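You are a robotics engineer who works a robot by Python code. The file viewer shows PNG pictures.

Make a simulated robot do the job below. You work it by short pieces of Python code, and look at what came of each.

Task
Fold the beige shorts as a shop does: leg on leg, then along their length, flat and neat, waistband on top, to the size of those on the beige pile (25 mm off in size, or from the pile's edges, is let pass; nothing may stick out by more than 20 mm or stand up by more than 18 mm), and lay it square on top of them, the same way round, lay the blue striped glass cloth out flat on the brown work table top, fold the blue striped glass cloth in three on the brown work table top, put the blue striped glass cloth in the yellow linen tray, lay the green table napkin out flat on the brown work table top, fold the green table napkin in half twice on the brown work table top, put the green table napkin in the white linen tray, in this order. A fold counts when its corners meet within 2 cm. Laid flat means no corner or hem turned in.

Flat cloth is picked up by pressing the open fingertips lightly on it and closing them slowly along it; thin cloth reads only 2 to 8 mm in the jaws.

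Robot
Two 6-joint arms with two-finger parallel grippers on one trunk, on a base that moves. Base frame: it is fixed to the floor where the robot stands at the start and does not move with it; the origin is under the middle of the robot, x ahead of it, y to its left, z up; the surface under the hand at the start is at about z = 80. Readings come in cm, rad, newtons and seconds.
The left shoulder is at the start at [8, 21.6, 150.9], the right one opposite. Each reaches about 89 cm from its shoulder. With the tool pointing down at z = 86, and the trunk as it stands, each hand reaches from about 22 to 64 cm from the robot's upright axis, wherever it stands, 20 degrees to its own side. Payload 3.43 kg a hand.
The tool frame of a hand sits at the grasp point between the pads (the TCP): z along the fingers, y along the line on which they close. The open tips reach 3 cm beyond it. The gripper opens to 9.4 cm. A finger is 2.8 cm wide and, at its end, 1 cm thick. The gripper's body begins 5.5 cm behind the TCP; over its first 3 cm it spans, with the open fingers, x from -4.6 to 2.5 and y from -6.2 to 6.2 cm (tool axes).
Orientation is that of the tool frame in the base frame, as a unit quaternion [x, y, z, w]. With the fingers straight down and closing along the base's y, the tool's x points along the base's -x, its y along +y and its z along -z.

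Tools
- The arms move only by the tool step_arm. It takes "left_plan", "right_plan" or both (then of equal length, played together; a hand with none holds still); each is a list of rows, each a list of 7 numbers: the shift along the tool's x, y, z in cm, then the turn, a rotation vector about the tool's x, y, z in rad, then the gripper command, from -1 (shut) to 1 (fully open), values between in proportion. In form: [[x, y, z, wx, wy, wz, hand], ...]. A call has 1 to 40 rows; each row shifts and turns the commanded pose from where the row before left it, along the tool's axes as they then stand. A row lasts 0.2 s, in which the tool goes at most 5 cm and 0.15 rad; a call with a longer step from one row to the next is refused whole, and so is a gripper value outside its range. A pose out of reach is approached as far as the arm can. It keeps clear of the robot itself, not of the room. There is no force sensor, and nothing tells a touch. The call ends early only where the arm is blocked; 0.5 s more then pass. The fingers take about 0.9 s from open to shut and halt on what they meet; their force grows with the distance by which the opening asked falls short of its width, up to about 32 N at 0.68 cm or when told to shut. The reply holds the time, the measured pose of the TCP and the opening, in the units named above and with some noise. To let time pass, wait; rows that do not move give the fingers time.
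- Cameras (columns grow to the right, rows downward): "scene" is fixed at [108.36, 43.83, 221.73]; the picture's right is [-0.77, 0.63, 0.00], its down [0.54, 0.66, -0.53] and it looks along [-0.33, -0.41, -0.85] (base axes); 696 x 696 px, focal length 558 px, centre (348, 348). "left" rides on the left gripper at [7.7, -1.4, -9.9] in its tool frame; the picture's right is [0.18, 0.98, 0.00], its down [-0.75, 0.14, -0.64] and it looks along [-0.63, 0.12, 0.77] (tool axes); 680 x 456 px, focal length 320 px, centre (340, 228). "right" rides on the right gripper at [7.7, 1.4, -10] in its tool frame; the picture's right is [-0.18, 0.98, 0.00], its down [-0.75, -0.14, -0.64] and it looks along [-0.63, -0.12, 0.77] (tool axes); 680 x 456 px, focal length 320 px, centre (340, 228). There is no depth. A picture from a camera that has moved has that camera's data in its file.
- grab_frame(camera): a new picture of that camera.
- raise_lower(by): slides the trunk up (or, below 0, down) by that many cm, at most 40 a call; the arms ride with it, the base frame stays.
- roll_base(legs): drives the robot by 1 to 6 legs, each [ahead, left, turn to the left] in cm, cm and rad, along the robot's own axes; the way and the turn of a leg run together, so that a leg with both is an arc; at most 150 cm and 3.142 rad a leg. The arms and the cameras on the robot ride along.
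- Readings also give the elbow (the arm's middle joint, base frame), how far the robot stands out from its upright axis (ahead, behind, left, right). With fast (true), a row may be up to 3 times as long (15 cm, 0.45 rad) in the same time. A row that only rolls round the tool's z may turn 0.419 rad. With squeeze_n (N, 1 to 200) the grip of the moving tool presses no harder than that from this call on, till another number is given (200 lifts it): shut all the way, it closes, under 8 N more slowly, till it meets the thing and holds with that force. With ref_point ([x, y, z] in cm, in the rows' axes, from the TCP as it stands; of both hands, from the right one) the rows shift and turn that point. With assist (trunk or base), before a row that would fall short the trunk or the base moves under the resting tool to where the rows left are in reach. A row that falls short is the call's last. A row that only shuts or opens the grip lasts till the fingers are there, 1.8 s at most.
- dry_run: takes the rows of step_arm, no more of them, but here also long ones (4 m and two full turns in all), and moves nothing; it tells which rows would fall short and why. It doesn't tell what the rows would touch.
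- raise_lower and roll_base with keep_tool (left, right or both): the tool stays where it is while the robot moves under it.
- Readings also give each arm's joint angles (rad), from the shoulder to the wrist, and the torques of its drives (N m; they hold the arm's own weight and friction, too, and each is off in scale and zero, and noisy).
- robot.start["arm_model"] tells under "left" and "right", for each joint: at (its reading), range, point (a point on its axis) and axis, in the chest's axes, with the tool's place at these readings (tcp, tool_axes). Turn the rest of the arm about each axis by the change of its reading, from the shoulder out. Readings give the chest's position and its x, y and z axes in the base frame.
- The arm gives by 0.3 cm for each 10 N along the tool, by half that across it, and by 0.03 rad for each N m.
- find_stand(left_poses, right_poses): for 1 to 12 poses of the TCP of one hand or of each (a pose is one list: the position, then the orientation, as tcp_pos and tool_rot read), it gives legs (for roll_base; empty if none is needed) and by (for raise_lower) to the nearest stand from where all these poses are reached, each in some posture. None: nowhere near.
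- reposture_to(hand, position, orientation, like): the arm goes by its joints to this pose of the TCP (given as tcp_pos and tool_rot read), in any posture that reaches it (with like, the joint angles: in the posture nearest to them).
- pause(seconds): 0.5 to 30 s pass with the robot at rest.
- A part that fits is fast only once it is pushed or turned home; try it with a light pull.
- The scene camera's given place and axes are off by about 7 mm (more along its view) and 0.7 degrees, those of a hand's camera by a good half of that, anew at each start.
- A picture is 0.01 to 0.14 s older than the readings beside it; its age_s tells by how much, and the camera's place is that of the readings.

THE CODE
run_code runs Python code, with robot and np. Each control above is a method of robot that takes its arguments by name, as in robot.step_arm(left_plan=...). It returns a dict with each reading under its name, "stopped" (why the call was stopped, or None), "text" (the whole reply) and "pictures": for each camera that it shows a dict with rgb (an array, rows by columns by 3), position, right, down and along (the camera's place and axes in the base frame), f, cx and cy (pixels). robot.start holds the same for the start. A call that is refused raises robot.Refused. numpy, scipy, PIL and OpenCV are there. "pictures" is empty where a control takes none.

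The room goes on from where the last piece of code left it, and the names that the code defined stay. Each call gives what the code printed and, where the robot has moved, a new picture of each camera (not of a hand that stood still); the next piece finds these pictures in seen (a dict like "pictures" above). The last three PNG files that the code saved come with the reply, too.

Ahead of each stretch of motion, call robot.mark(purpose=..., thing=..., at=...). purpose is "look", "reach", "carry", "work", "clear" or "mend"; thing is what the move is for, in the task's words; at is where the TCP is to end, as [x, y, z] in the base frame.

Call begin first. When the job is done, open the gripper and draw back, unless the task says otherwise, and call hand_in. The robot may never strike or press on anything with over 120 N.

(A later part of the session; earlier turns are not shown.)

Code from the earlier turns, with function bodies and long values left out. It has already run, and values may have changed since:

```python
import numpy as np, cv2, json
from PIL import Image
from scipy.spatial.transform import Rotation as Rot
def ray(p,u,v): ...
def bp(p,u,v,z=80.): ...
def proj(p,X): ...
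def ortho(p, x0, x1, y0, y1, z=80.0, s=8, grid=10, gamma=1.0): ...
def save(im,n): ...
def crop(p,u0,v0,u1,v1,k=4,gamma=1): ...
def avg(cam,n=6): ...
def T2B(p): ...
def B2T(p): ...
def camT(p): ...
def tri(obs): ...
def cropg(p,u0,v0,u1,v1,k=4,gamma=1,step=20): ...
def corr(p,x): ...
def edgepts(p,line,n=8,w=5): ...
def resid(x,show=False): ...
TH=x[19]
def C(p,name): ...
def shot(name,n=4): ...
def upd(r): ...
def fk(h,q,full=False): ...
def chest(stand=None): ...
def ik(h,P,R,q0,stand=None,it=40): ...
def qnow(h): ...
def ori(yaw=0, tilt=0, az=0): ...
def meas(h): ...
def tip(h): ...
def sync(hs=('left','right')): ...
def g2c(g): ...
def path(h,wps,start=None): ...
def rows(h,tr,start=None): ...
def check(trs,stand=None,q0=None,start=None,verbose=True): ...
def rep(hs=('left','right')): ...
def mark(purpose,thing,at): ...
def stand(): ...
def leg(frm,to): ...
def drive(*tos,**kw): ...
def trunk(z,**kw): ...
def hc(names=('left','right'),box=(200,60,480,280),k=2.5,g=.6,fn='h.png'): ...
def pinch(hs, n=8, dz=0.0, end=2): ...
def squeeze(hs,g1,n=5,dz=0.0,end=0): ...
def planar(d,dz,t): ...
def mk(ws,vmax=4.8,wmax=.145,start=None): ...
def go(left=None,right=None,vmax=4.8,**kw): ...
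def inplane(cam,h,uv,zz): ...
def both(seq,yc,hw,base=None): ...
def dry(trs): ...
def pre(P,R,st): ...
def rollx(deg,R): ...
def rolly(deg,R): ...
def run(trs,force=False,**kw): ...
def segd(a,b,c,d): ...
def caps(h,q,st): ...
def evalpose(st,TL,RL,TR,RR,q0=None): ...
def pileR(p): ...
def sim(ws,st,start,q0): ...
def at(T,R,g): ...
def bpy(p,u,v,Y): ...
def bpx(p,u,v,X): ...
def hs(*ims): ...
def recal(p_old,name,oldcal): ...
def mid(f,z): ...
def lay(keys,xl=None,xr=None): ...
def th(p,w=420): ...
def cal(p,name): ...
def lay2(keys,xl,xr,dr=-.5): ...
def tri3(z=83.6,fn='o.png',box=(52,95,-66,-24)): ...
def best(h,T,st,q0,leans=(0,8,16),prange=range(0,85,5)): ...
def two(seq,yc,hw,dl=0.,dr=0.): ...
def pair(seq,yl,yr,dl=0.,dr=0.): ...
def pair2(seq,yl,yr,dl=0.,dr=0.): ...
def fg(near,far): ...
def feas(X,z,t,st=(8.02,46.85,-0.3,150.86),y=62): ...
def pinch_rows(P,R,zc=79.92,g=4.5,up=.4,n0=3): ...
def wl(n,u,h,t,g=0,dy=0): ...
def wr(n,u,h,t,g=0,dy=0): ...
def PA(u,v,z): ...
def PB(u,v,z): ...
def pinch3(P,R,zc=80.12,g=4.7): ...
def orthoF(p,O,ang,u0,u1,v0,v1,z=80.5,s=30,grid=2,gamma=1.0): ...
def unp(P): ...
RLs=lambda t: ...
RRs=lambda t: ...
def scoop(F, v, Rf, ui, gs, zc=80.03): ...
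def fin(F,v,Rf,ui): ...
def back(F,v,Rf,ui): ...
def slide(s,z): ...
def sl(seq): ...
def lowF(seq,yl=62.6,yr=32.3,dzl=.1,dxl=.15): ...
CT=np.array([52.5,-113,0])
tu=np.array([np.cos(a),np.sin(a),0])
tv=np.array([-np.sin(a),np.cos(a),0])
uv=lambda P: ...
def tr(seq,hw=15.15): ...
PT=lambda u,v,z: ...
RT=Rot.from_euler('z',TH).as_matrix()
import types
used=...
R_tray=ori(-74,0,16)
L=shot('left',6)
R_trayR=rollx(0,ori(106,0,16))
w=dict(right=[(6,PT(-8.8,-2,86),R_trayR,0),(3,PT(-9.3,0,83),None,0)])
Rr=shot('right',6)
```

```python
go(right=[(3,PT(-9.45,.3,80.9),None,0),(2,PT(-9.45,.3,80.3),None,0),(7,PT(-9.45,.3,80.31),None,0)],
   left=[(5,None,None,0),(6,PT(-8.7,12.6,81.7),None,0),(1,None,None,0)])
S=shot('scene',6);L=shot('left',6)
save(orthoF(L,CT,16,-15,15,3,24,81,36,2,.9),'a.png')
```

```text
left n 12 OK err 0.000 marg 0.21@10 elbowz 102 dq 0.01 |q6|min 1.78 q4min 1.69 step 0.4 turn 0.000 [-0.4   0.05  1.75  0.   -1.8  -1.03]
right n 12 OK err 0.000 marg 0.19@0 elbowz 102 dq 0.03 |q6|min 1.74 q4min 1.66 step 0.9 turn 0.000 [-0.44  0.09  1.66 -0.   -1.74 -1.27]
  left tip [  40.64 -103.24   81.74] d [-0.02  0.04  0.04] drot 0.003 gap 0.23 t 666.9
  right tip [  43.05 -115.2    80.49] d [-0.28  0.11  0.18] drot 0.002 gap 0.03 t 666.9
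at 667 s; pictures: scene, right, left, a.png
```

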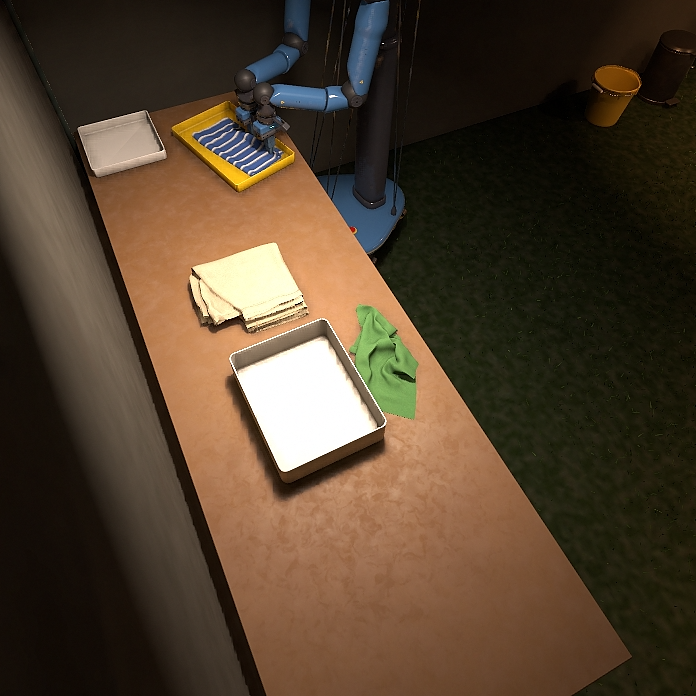

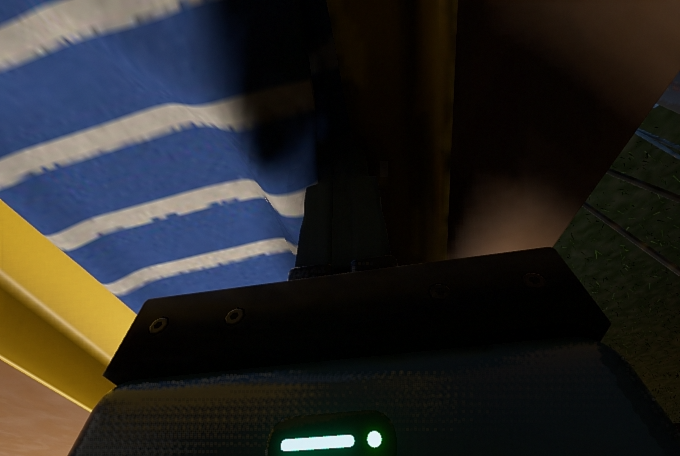

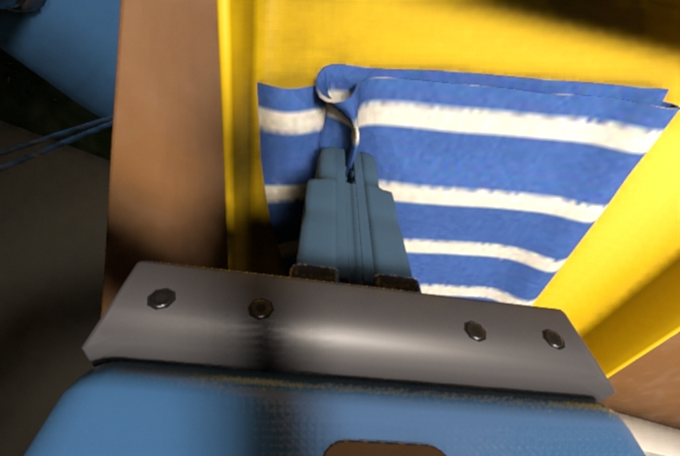

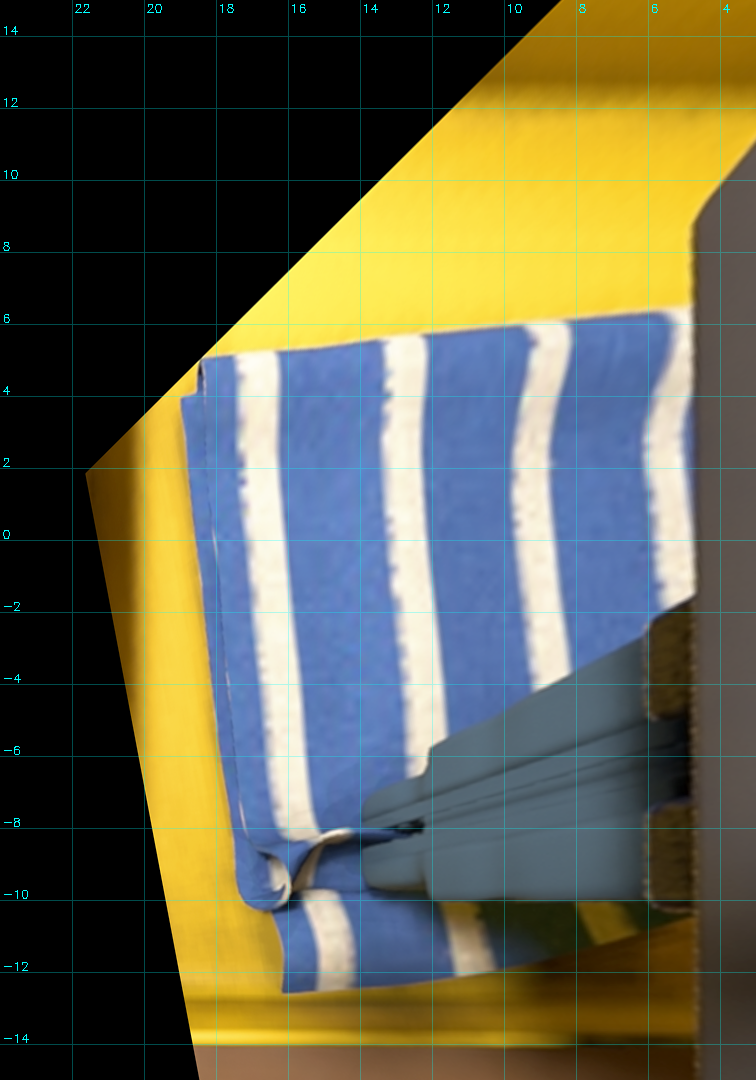

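```python
go(left=[(2,PT(-8.9,12.6,81.8),None,2.0),(1,None,None,2.0),(3,PT(-8.7,12.9,84.6),None,2.0),(3,PT(-6.2,14.5,84.2),None,2.0),(2,PT(-6.3,14.6,82.8),None,2.0),(4,PT(-8.4,14.6,81.7),None,2.0),(3,PT(-8.9,14.6,80.5),None,2.0),(3,PT(-8.9,14.6,80.5),None,2.0)])
L=shot('left',6)
save(orthoF(L,CT,16,-15,15,3,24,81,36,2,.9),'a.png');save(crop(L,230,70,450,230,5,.8),'b.png')
```

```text
left n 21 OK err 0.001 marg 0.12@5 elbowz 102 dq 0.04 |q6|min 1.76 q4min 1.74 step 1.4 turn 0.000 [-0.35  0.01  1.75  0.   -1.76 -1.08]
  left tip [  39.99 -101.19   80.99] d [0.07 0.23 0.49] drot 0.002 gap 2.01 t 671.2
at 671 s; pictures: scene, left, a.png, b.png
```

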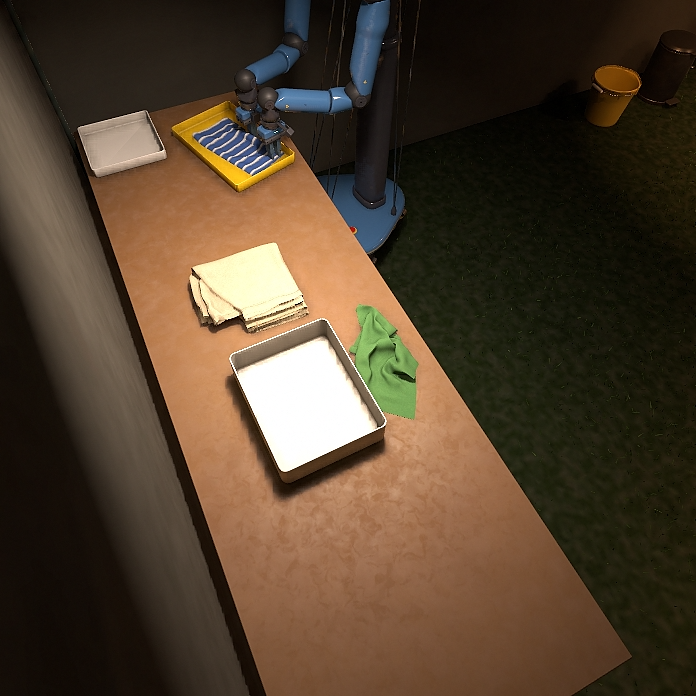

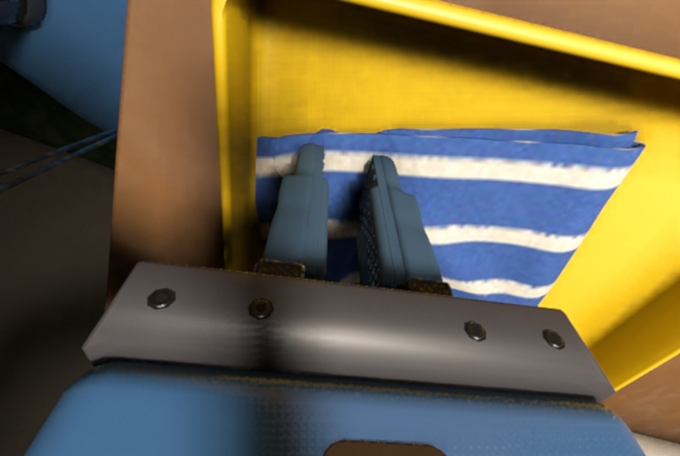

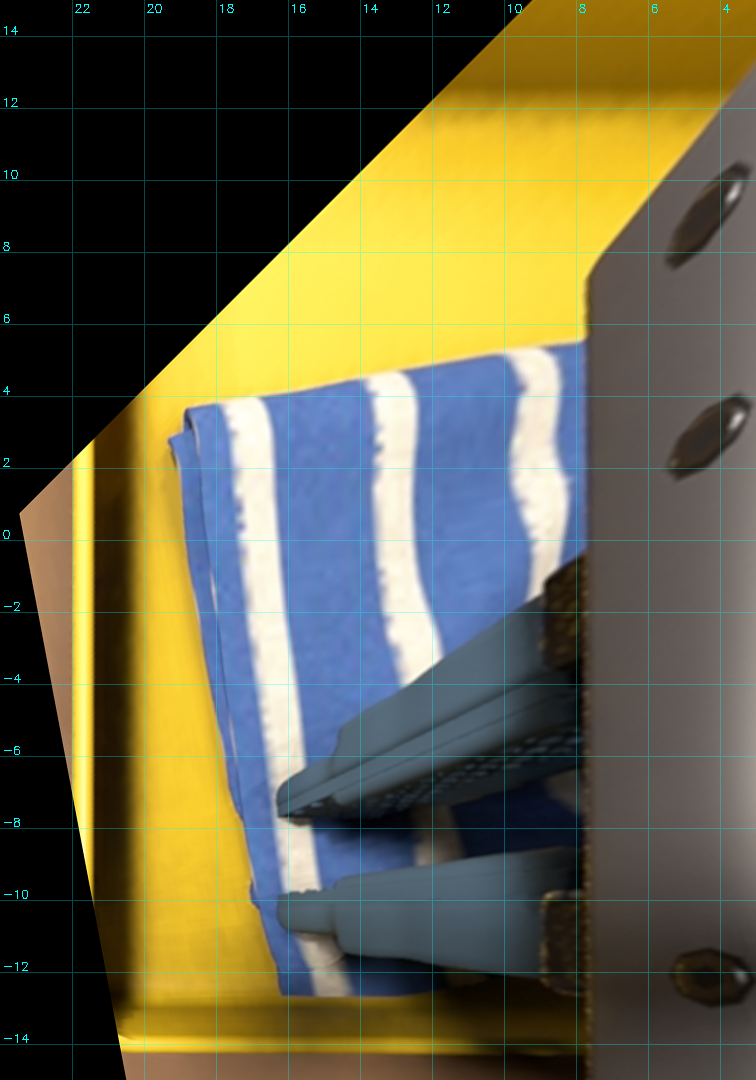

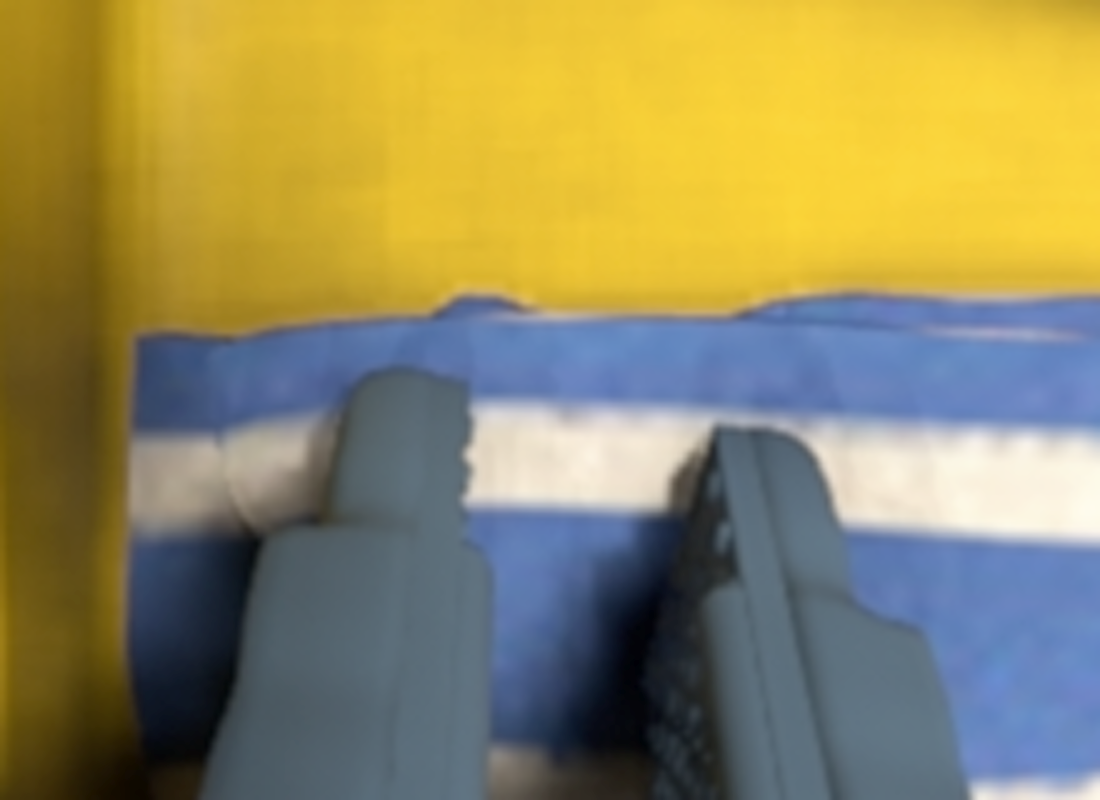

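```python
go(left=[(1,PT(-8.9,14.6,80.75),None,2.0),(7,PT(-5.3,14.9,80.75),None,2.0),(1,PT(-5.3,14.9,80.85),None,2.0),(5,PT(-4.5,14.6,86.5),None,4.5)],
   right=[(9,PT(-9.45,.3,80.33),None,0),(5,PT(-8.5,-2,87),None,0)])
S=shot('scene',8);L=shot('left',8)
save(orthoF(L,CT,16,-15,15,3,24,81,36,2,.9),'a.png');save(cropg(L,170,50,370,230,6,.9,10),'b.png');save(cropg(S,185,105,295,190,11,.8,10),'c.png')
```

```text
left n 14 OK err 0.001 marg 0.08@13 elbowz 102 dq 0.05 |q6|min 1.76 q4min 1.66 step 1.7 turn 0.000 [-0.3   0.15  1.78  0.   -1.93 -1.13]
right n 14 OK err 0.001 marg 0.06@13 elbowz 102 dq 0.06 |q6|min 1.74 q4min 1.65 step 2.1 turn 0.000 [-0.37  0.13  1.82  0.   -1.95 -1.34]
  left tip [  44.22 -100.06   86.67] d [0.07 0.14 0.17] drot 0.001 gap 4.48 t 674.4
  right tip [  44.67 -117.26   87.06] d [-0.21  0.01  0.06] drot 0.002 gap 0.03 t 674.4
at 674 s; pictures: scene, right, left, a.png, b.png, c.png
```

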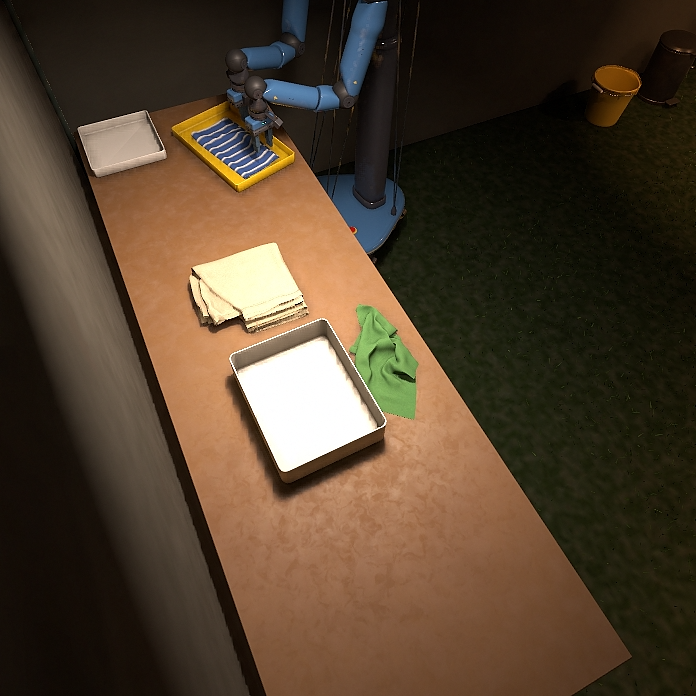

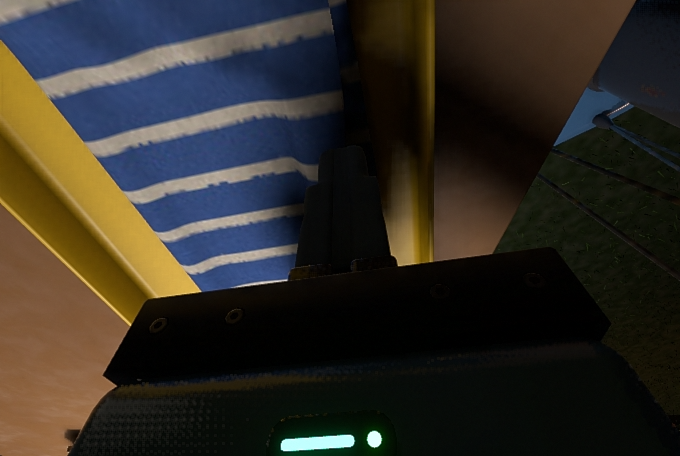

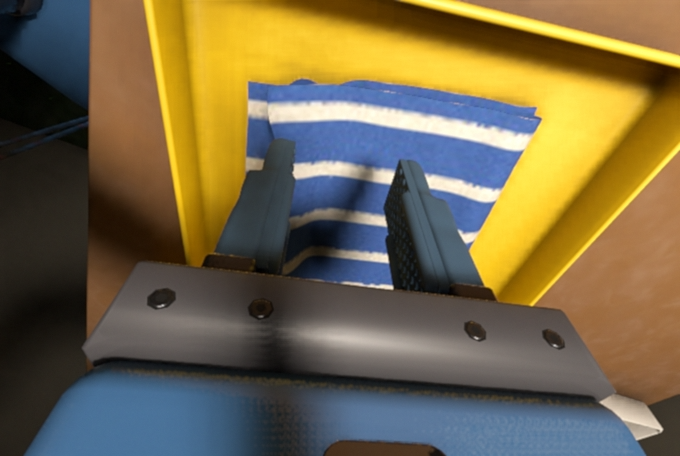

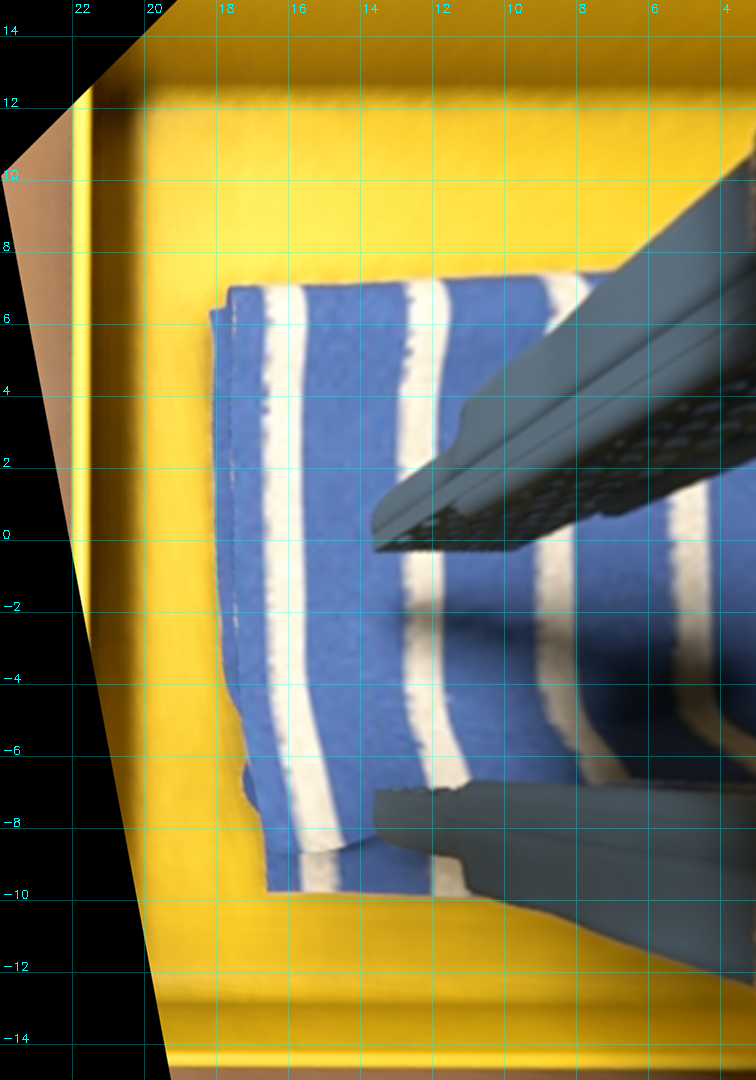

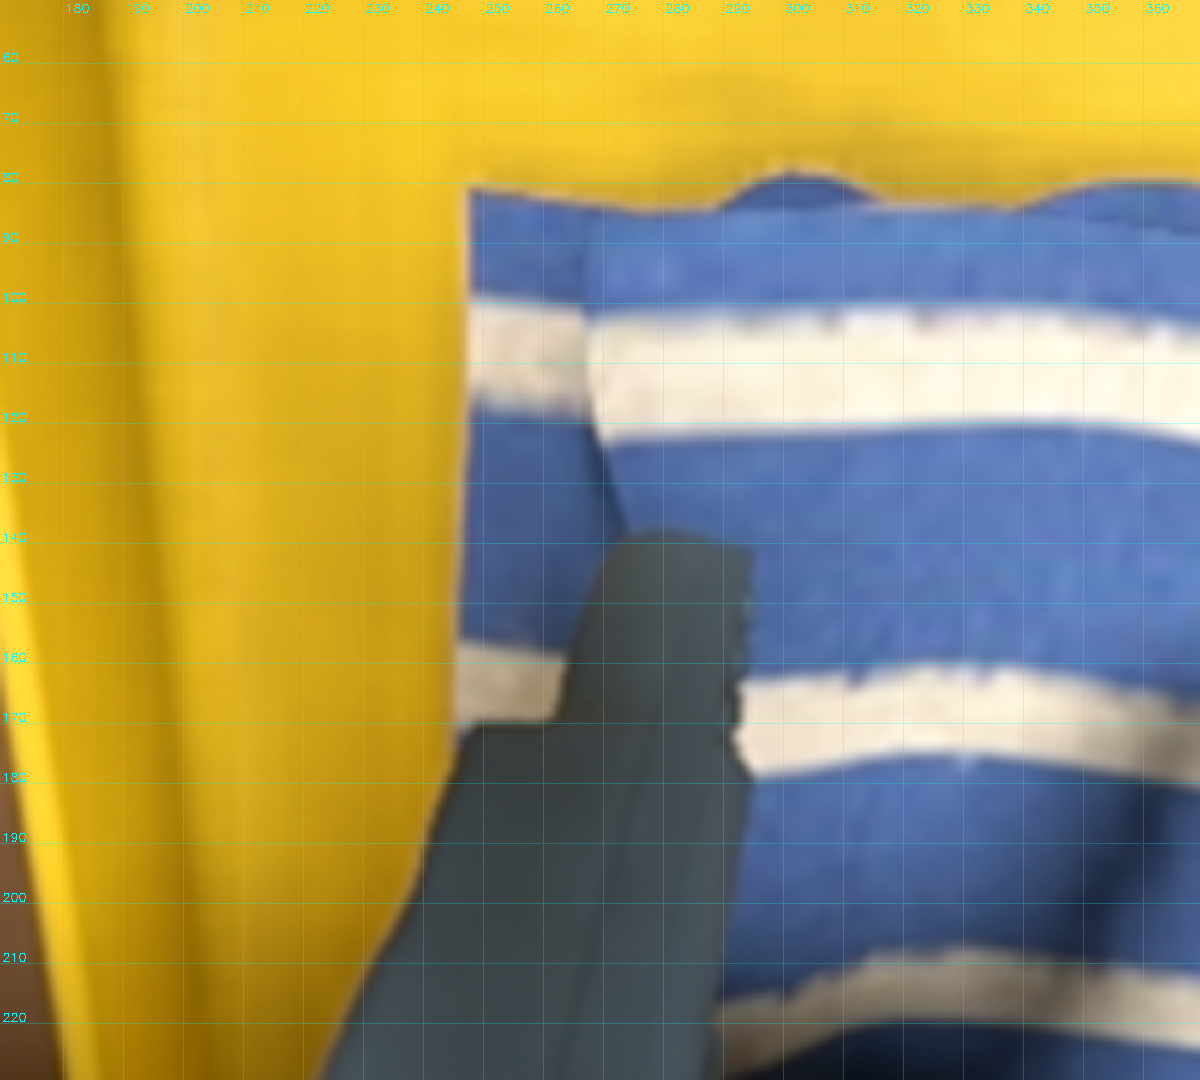

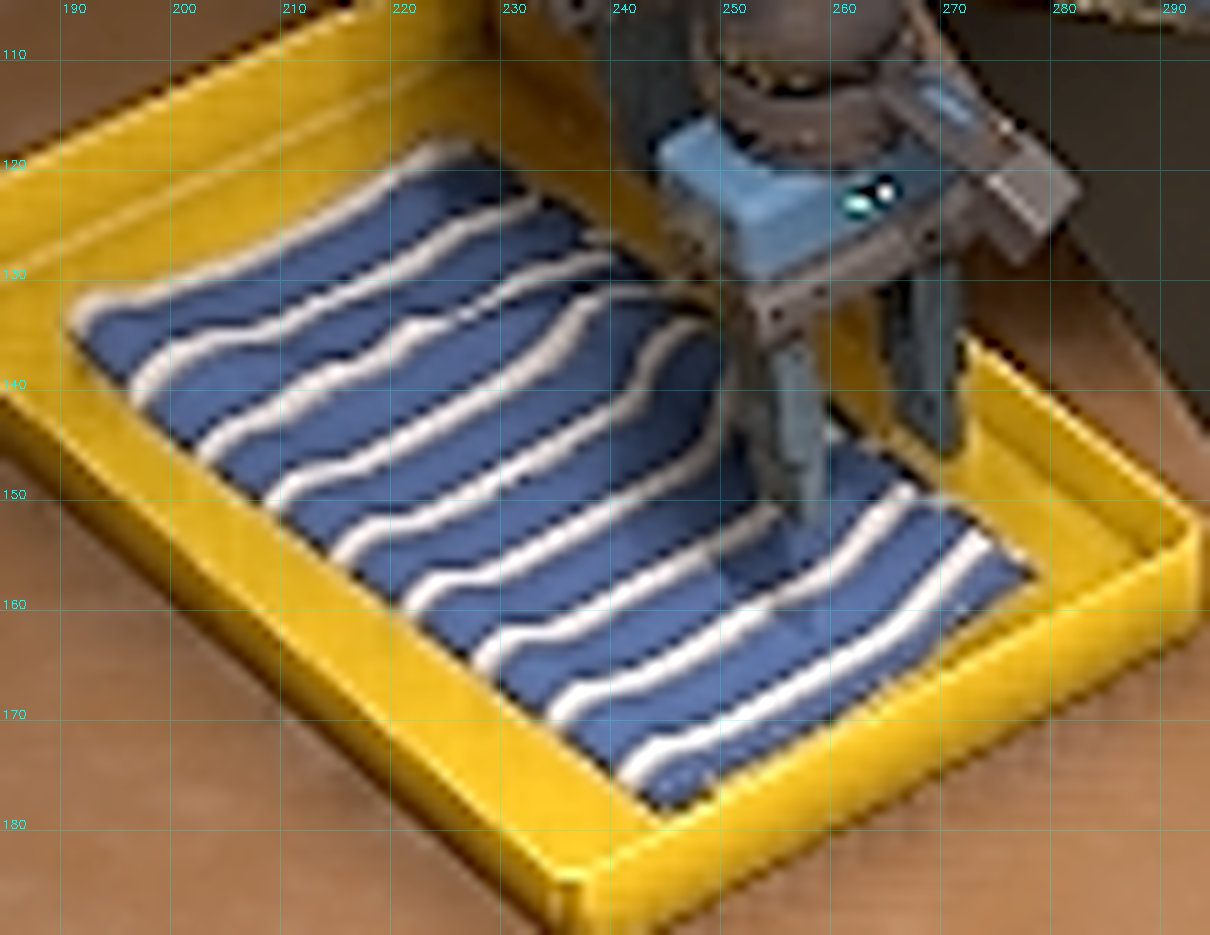

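```python
L_above=L;S_above=S
mark('look','blue striped glass cloth',PT(-6.5,23,89))
go(left=[(6,PT(-6.5,23,86.3),ori(-74,3,16),9)])
L=shot('left',10)
print(proj(L,PT(-8,16.8,81)))
save(cropg(L,230,120,450,280,7,.9,10),'b.png')
```

```text
left n 6 OK err 0.000 marg 0.09@0 elbowz 102 dq 0.05 |q6|min 1.90 q4min 1.80 step 2.1 turn 0.011 [-0.12 -0.01  1.96 -0.01 -1.9  -1.32]
  left tip [ 39.98 -92.5   86.58] d [0.07 0.19 0.28] drot 0.002 gap 8.96 t 676.1
[297.2984579  212.14852358]
at 676 s; pictures: scene, left, b.png
```

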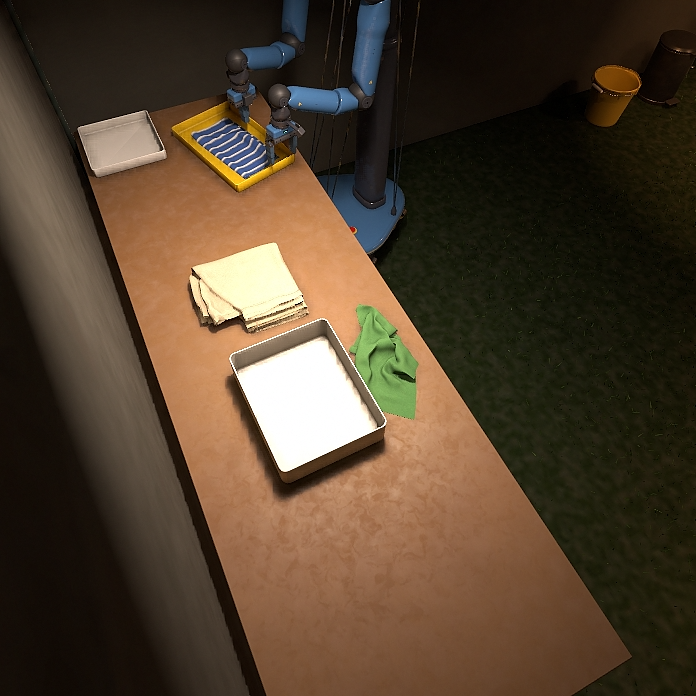

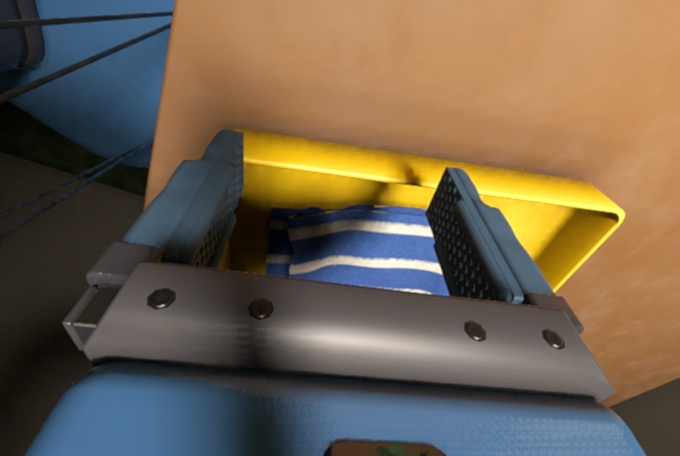

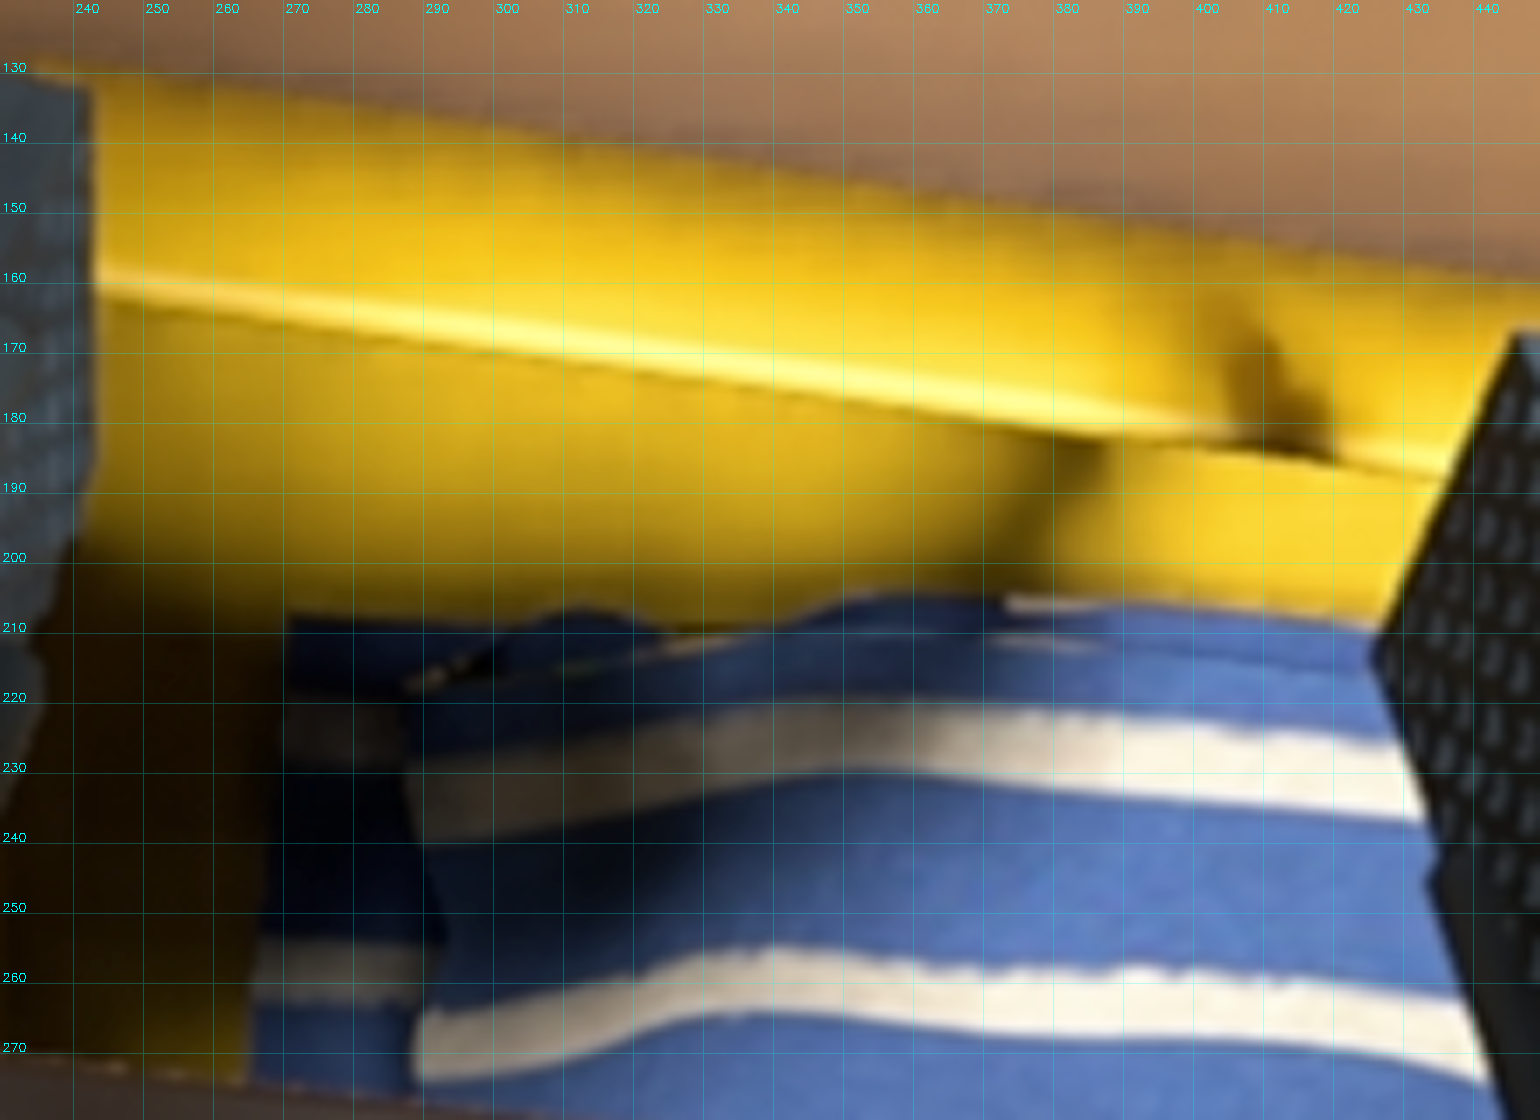

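```python
import inspect
S=shot('scene',8)
save(Image.fromarray(S['rgb']).resize((1392,1392),Image.LANCZOS) if False else cv2.resize(S['rgb'],None,fx=2,fy=2,interpolation=cv2.INTER_CUBIC),'s_full.png')
save(ortho(S,25,70,-35,30,z=81,s=18,grid=5),'s_nap.png')
```

```text
at 676 s; pictures: s_full.png, s_nap.png
```

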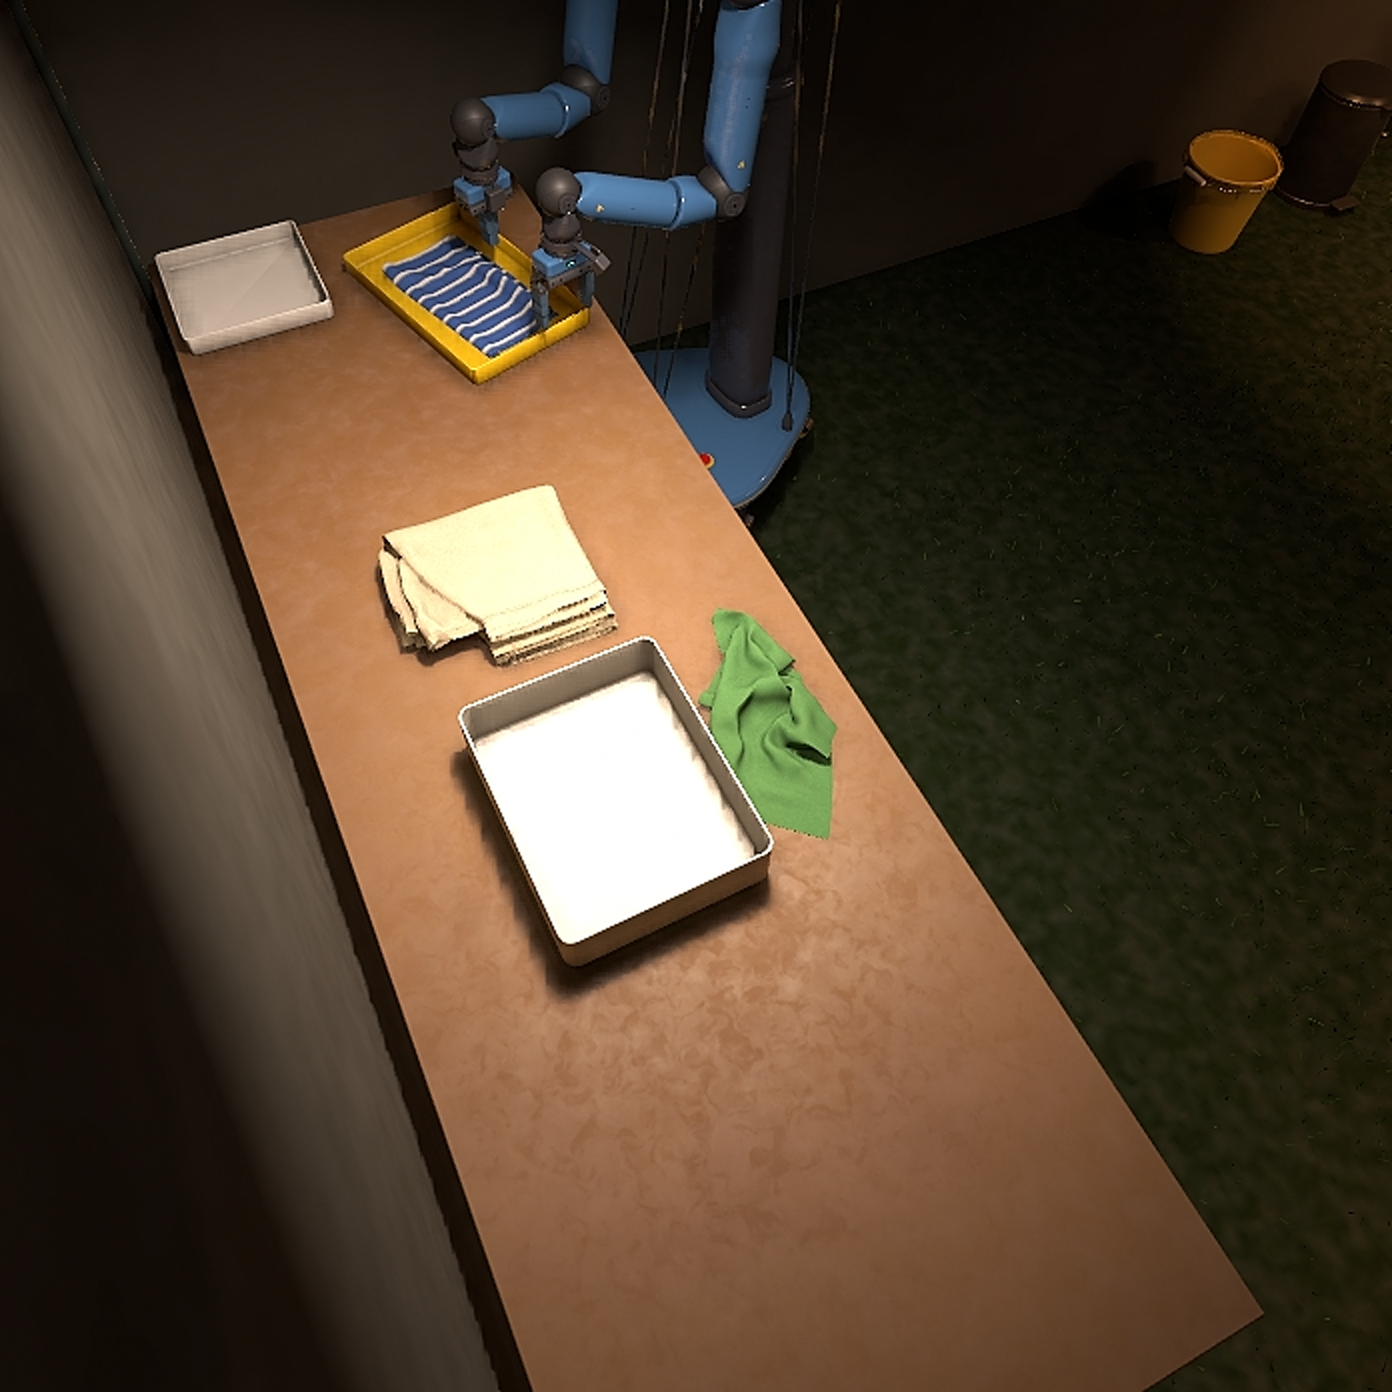

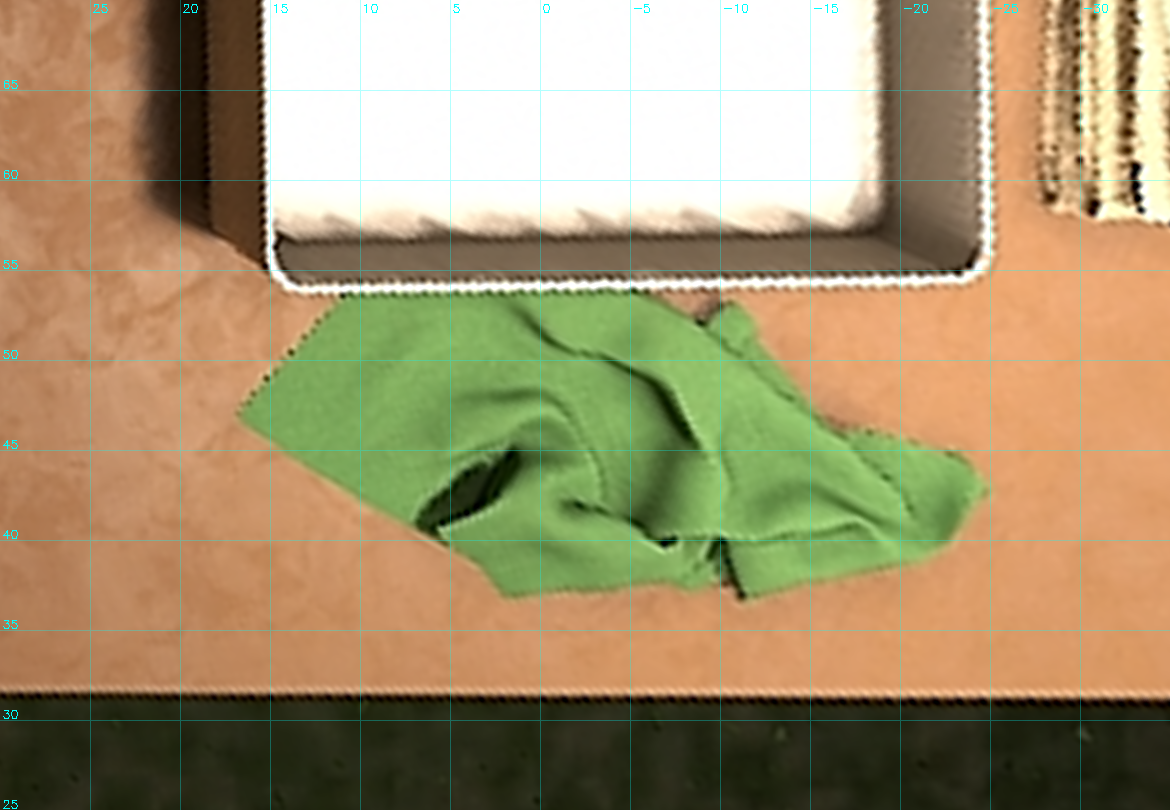

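```python
L=shot('left',6);Rr_=shot('right',6)
save(cv2.resize(L['rgb'],None,fx=2,fy=2,interpolation=cv2.INTER_CUBIC),'l.png')
save(cv2.resize(Rr_['rgb'],None,fx=2,fy=2,interpolation=cv2.INTER_CUBIC),'r.png')
save(cv2.resize(L_above['rgb'],None,fx=2,fy=2,interpolation=cv2.INTER_CUBIC),'la.png')
```

```text
at 676 s; pictures: l.png, r.png, la.png
```

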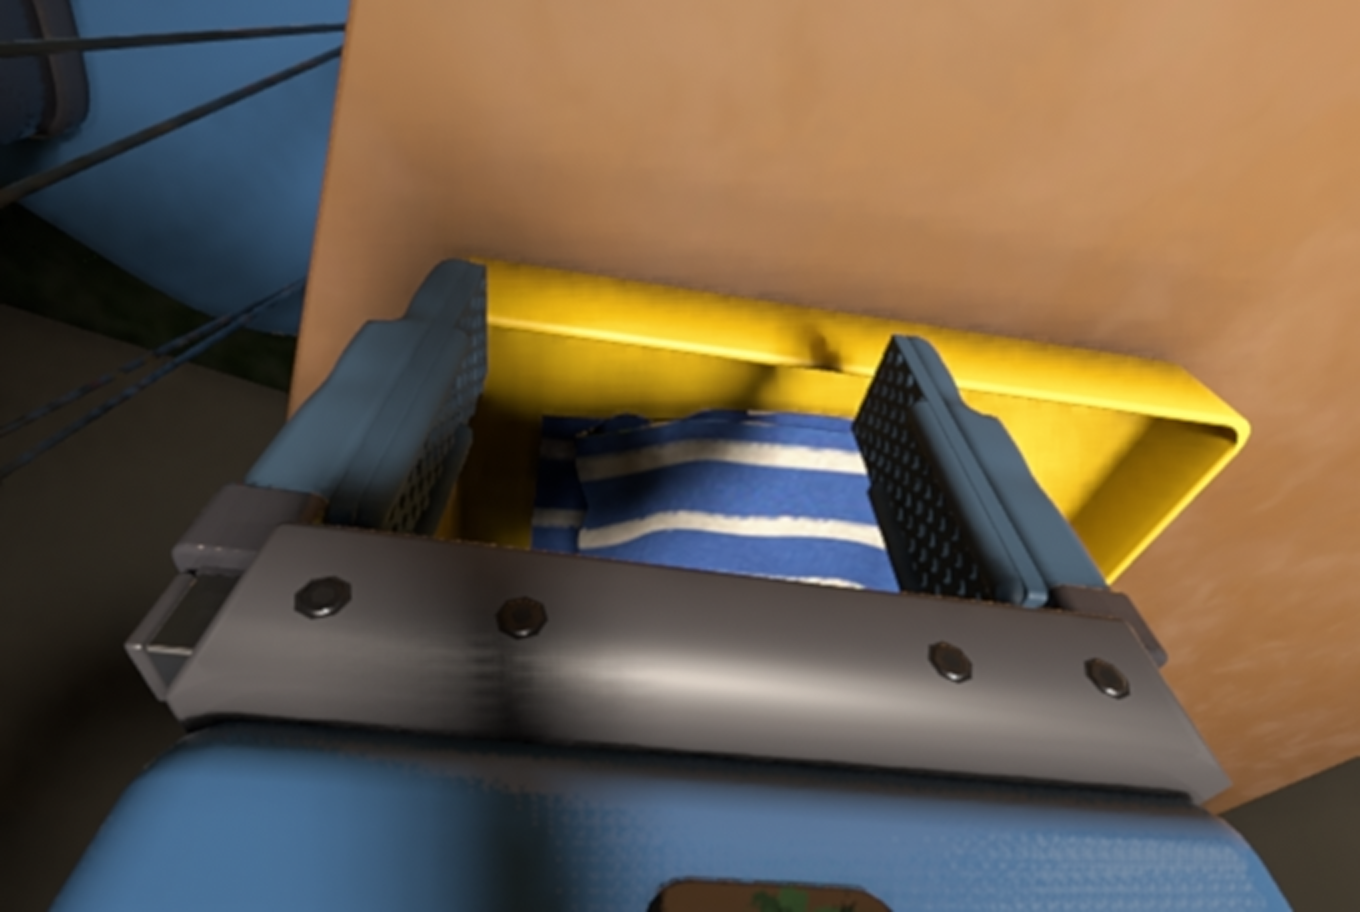

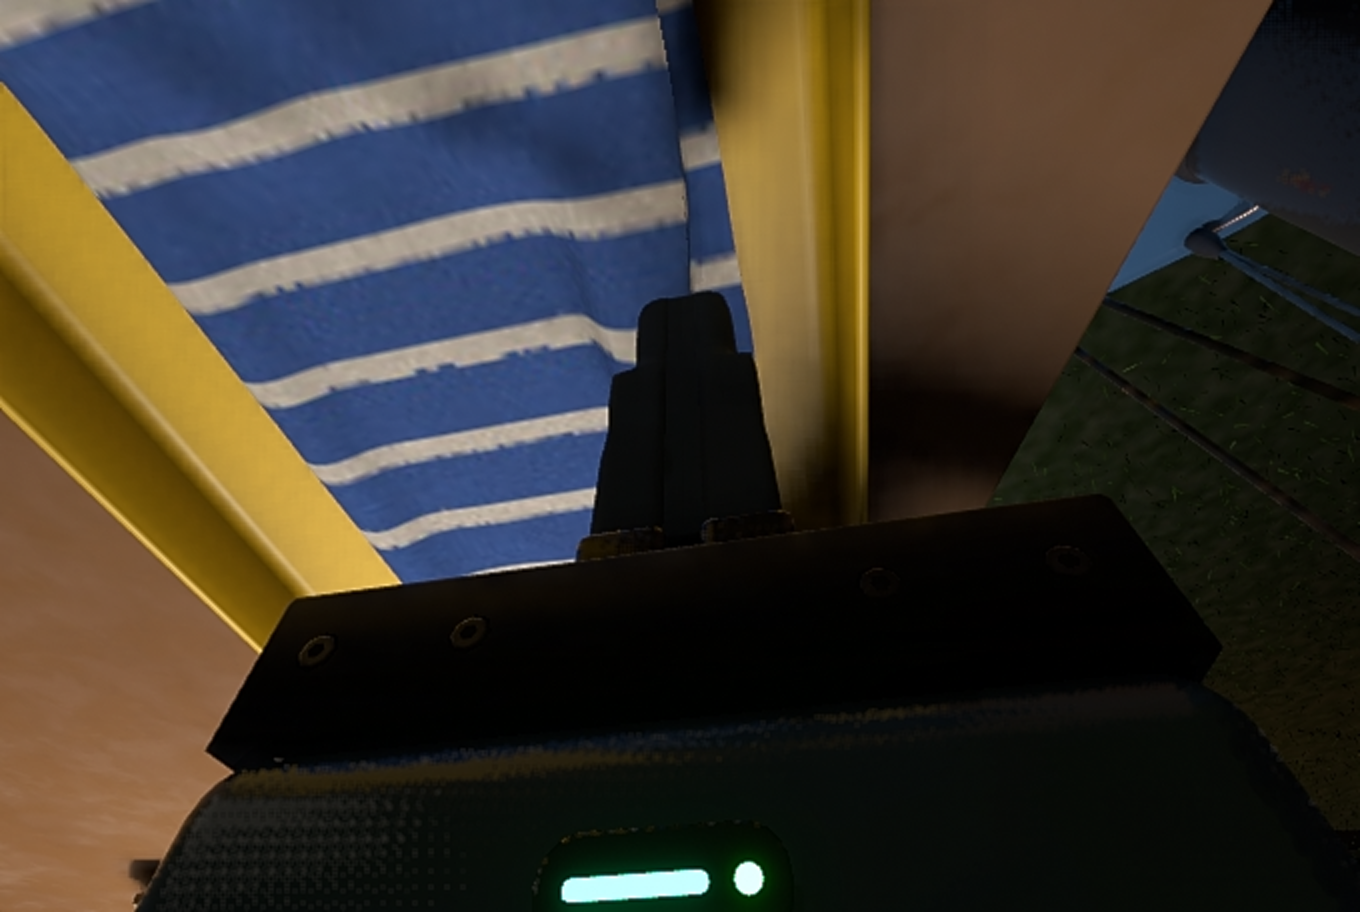

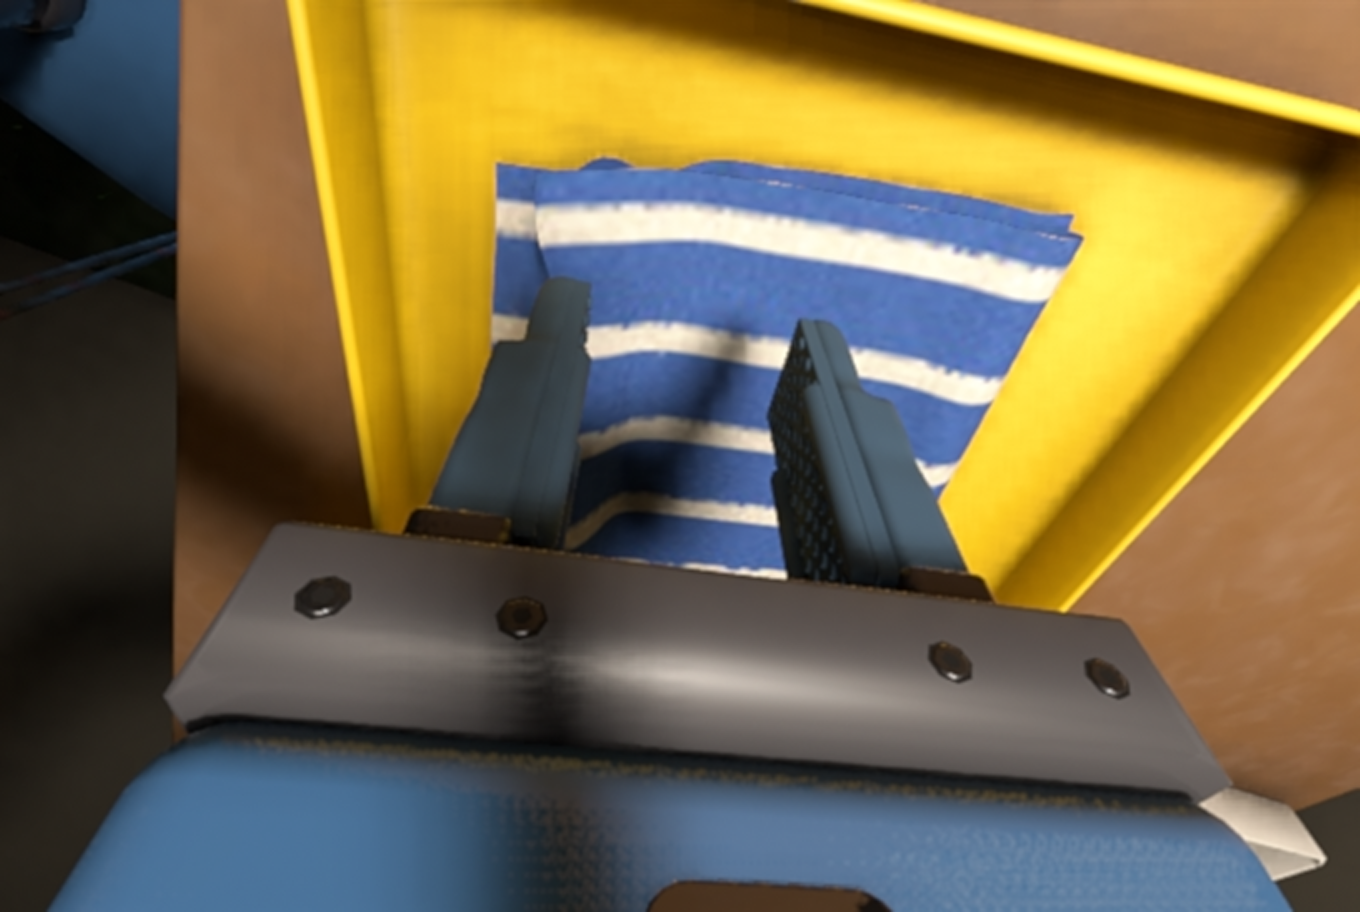

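```python
mark('clear','blue striped glass cloth',[40,-92.5,100])
trunk(150.9)
mark('reach','green table napkin',[46,15,100])
drive((3,-4,0))
rep()
L=shot('left',6);Rr_=shot('right',6);S=shot('scene',6)
save(cv2.resize(L['rgb'],None,fx=2,fy=2,interpolation=cv2.INTER_CUBIC),'l.png')
save(cv2.resize(Rr_['rgb'],None,fx=2,fy=2,interpolation=cv2.INTER_CUBIC),'r.png')
save(ortho(L,30,60,-28,22,z=80.5,s=24,grid=5),'lo.png')
```

```text
trunk 150.8 None
drive [[11.27, 111.92, -0.14]] stopped None stand [ 2.7 -3.2] 0.3 deg z 150.7 dt 6.3
  left tip [45.86 14.74 99.55] d [0. 0. 0.] drot 0.000 gap 8.96 t 684.5
  right tip [ 47.19 -10.27 100.1 ] d [0. 0. 0.] drot 0.000 gap 0.03 t 684.5
at 684 s; pictures: scene, right, left, l.png, r.png, lo.png
```

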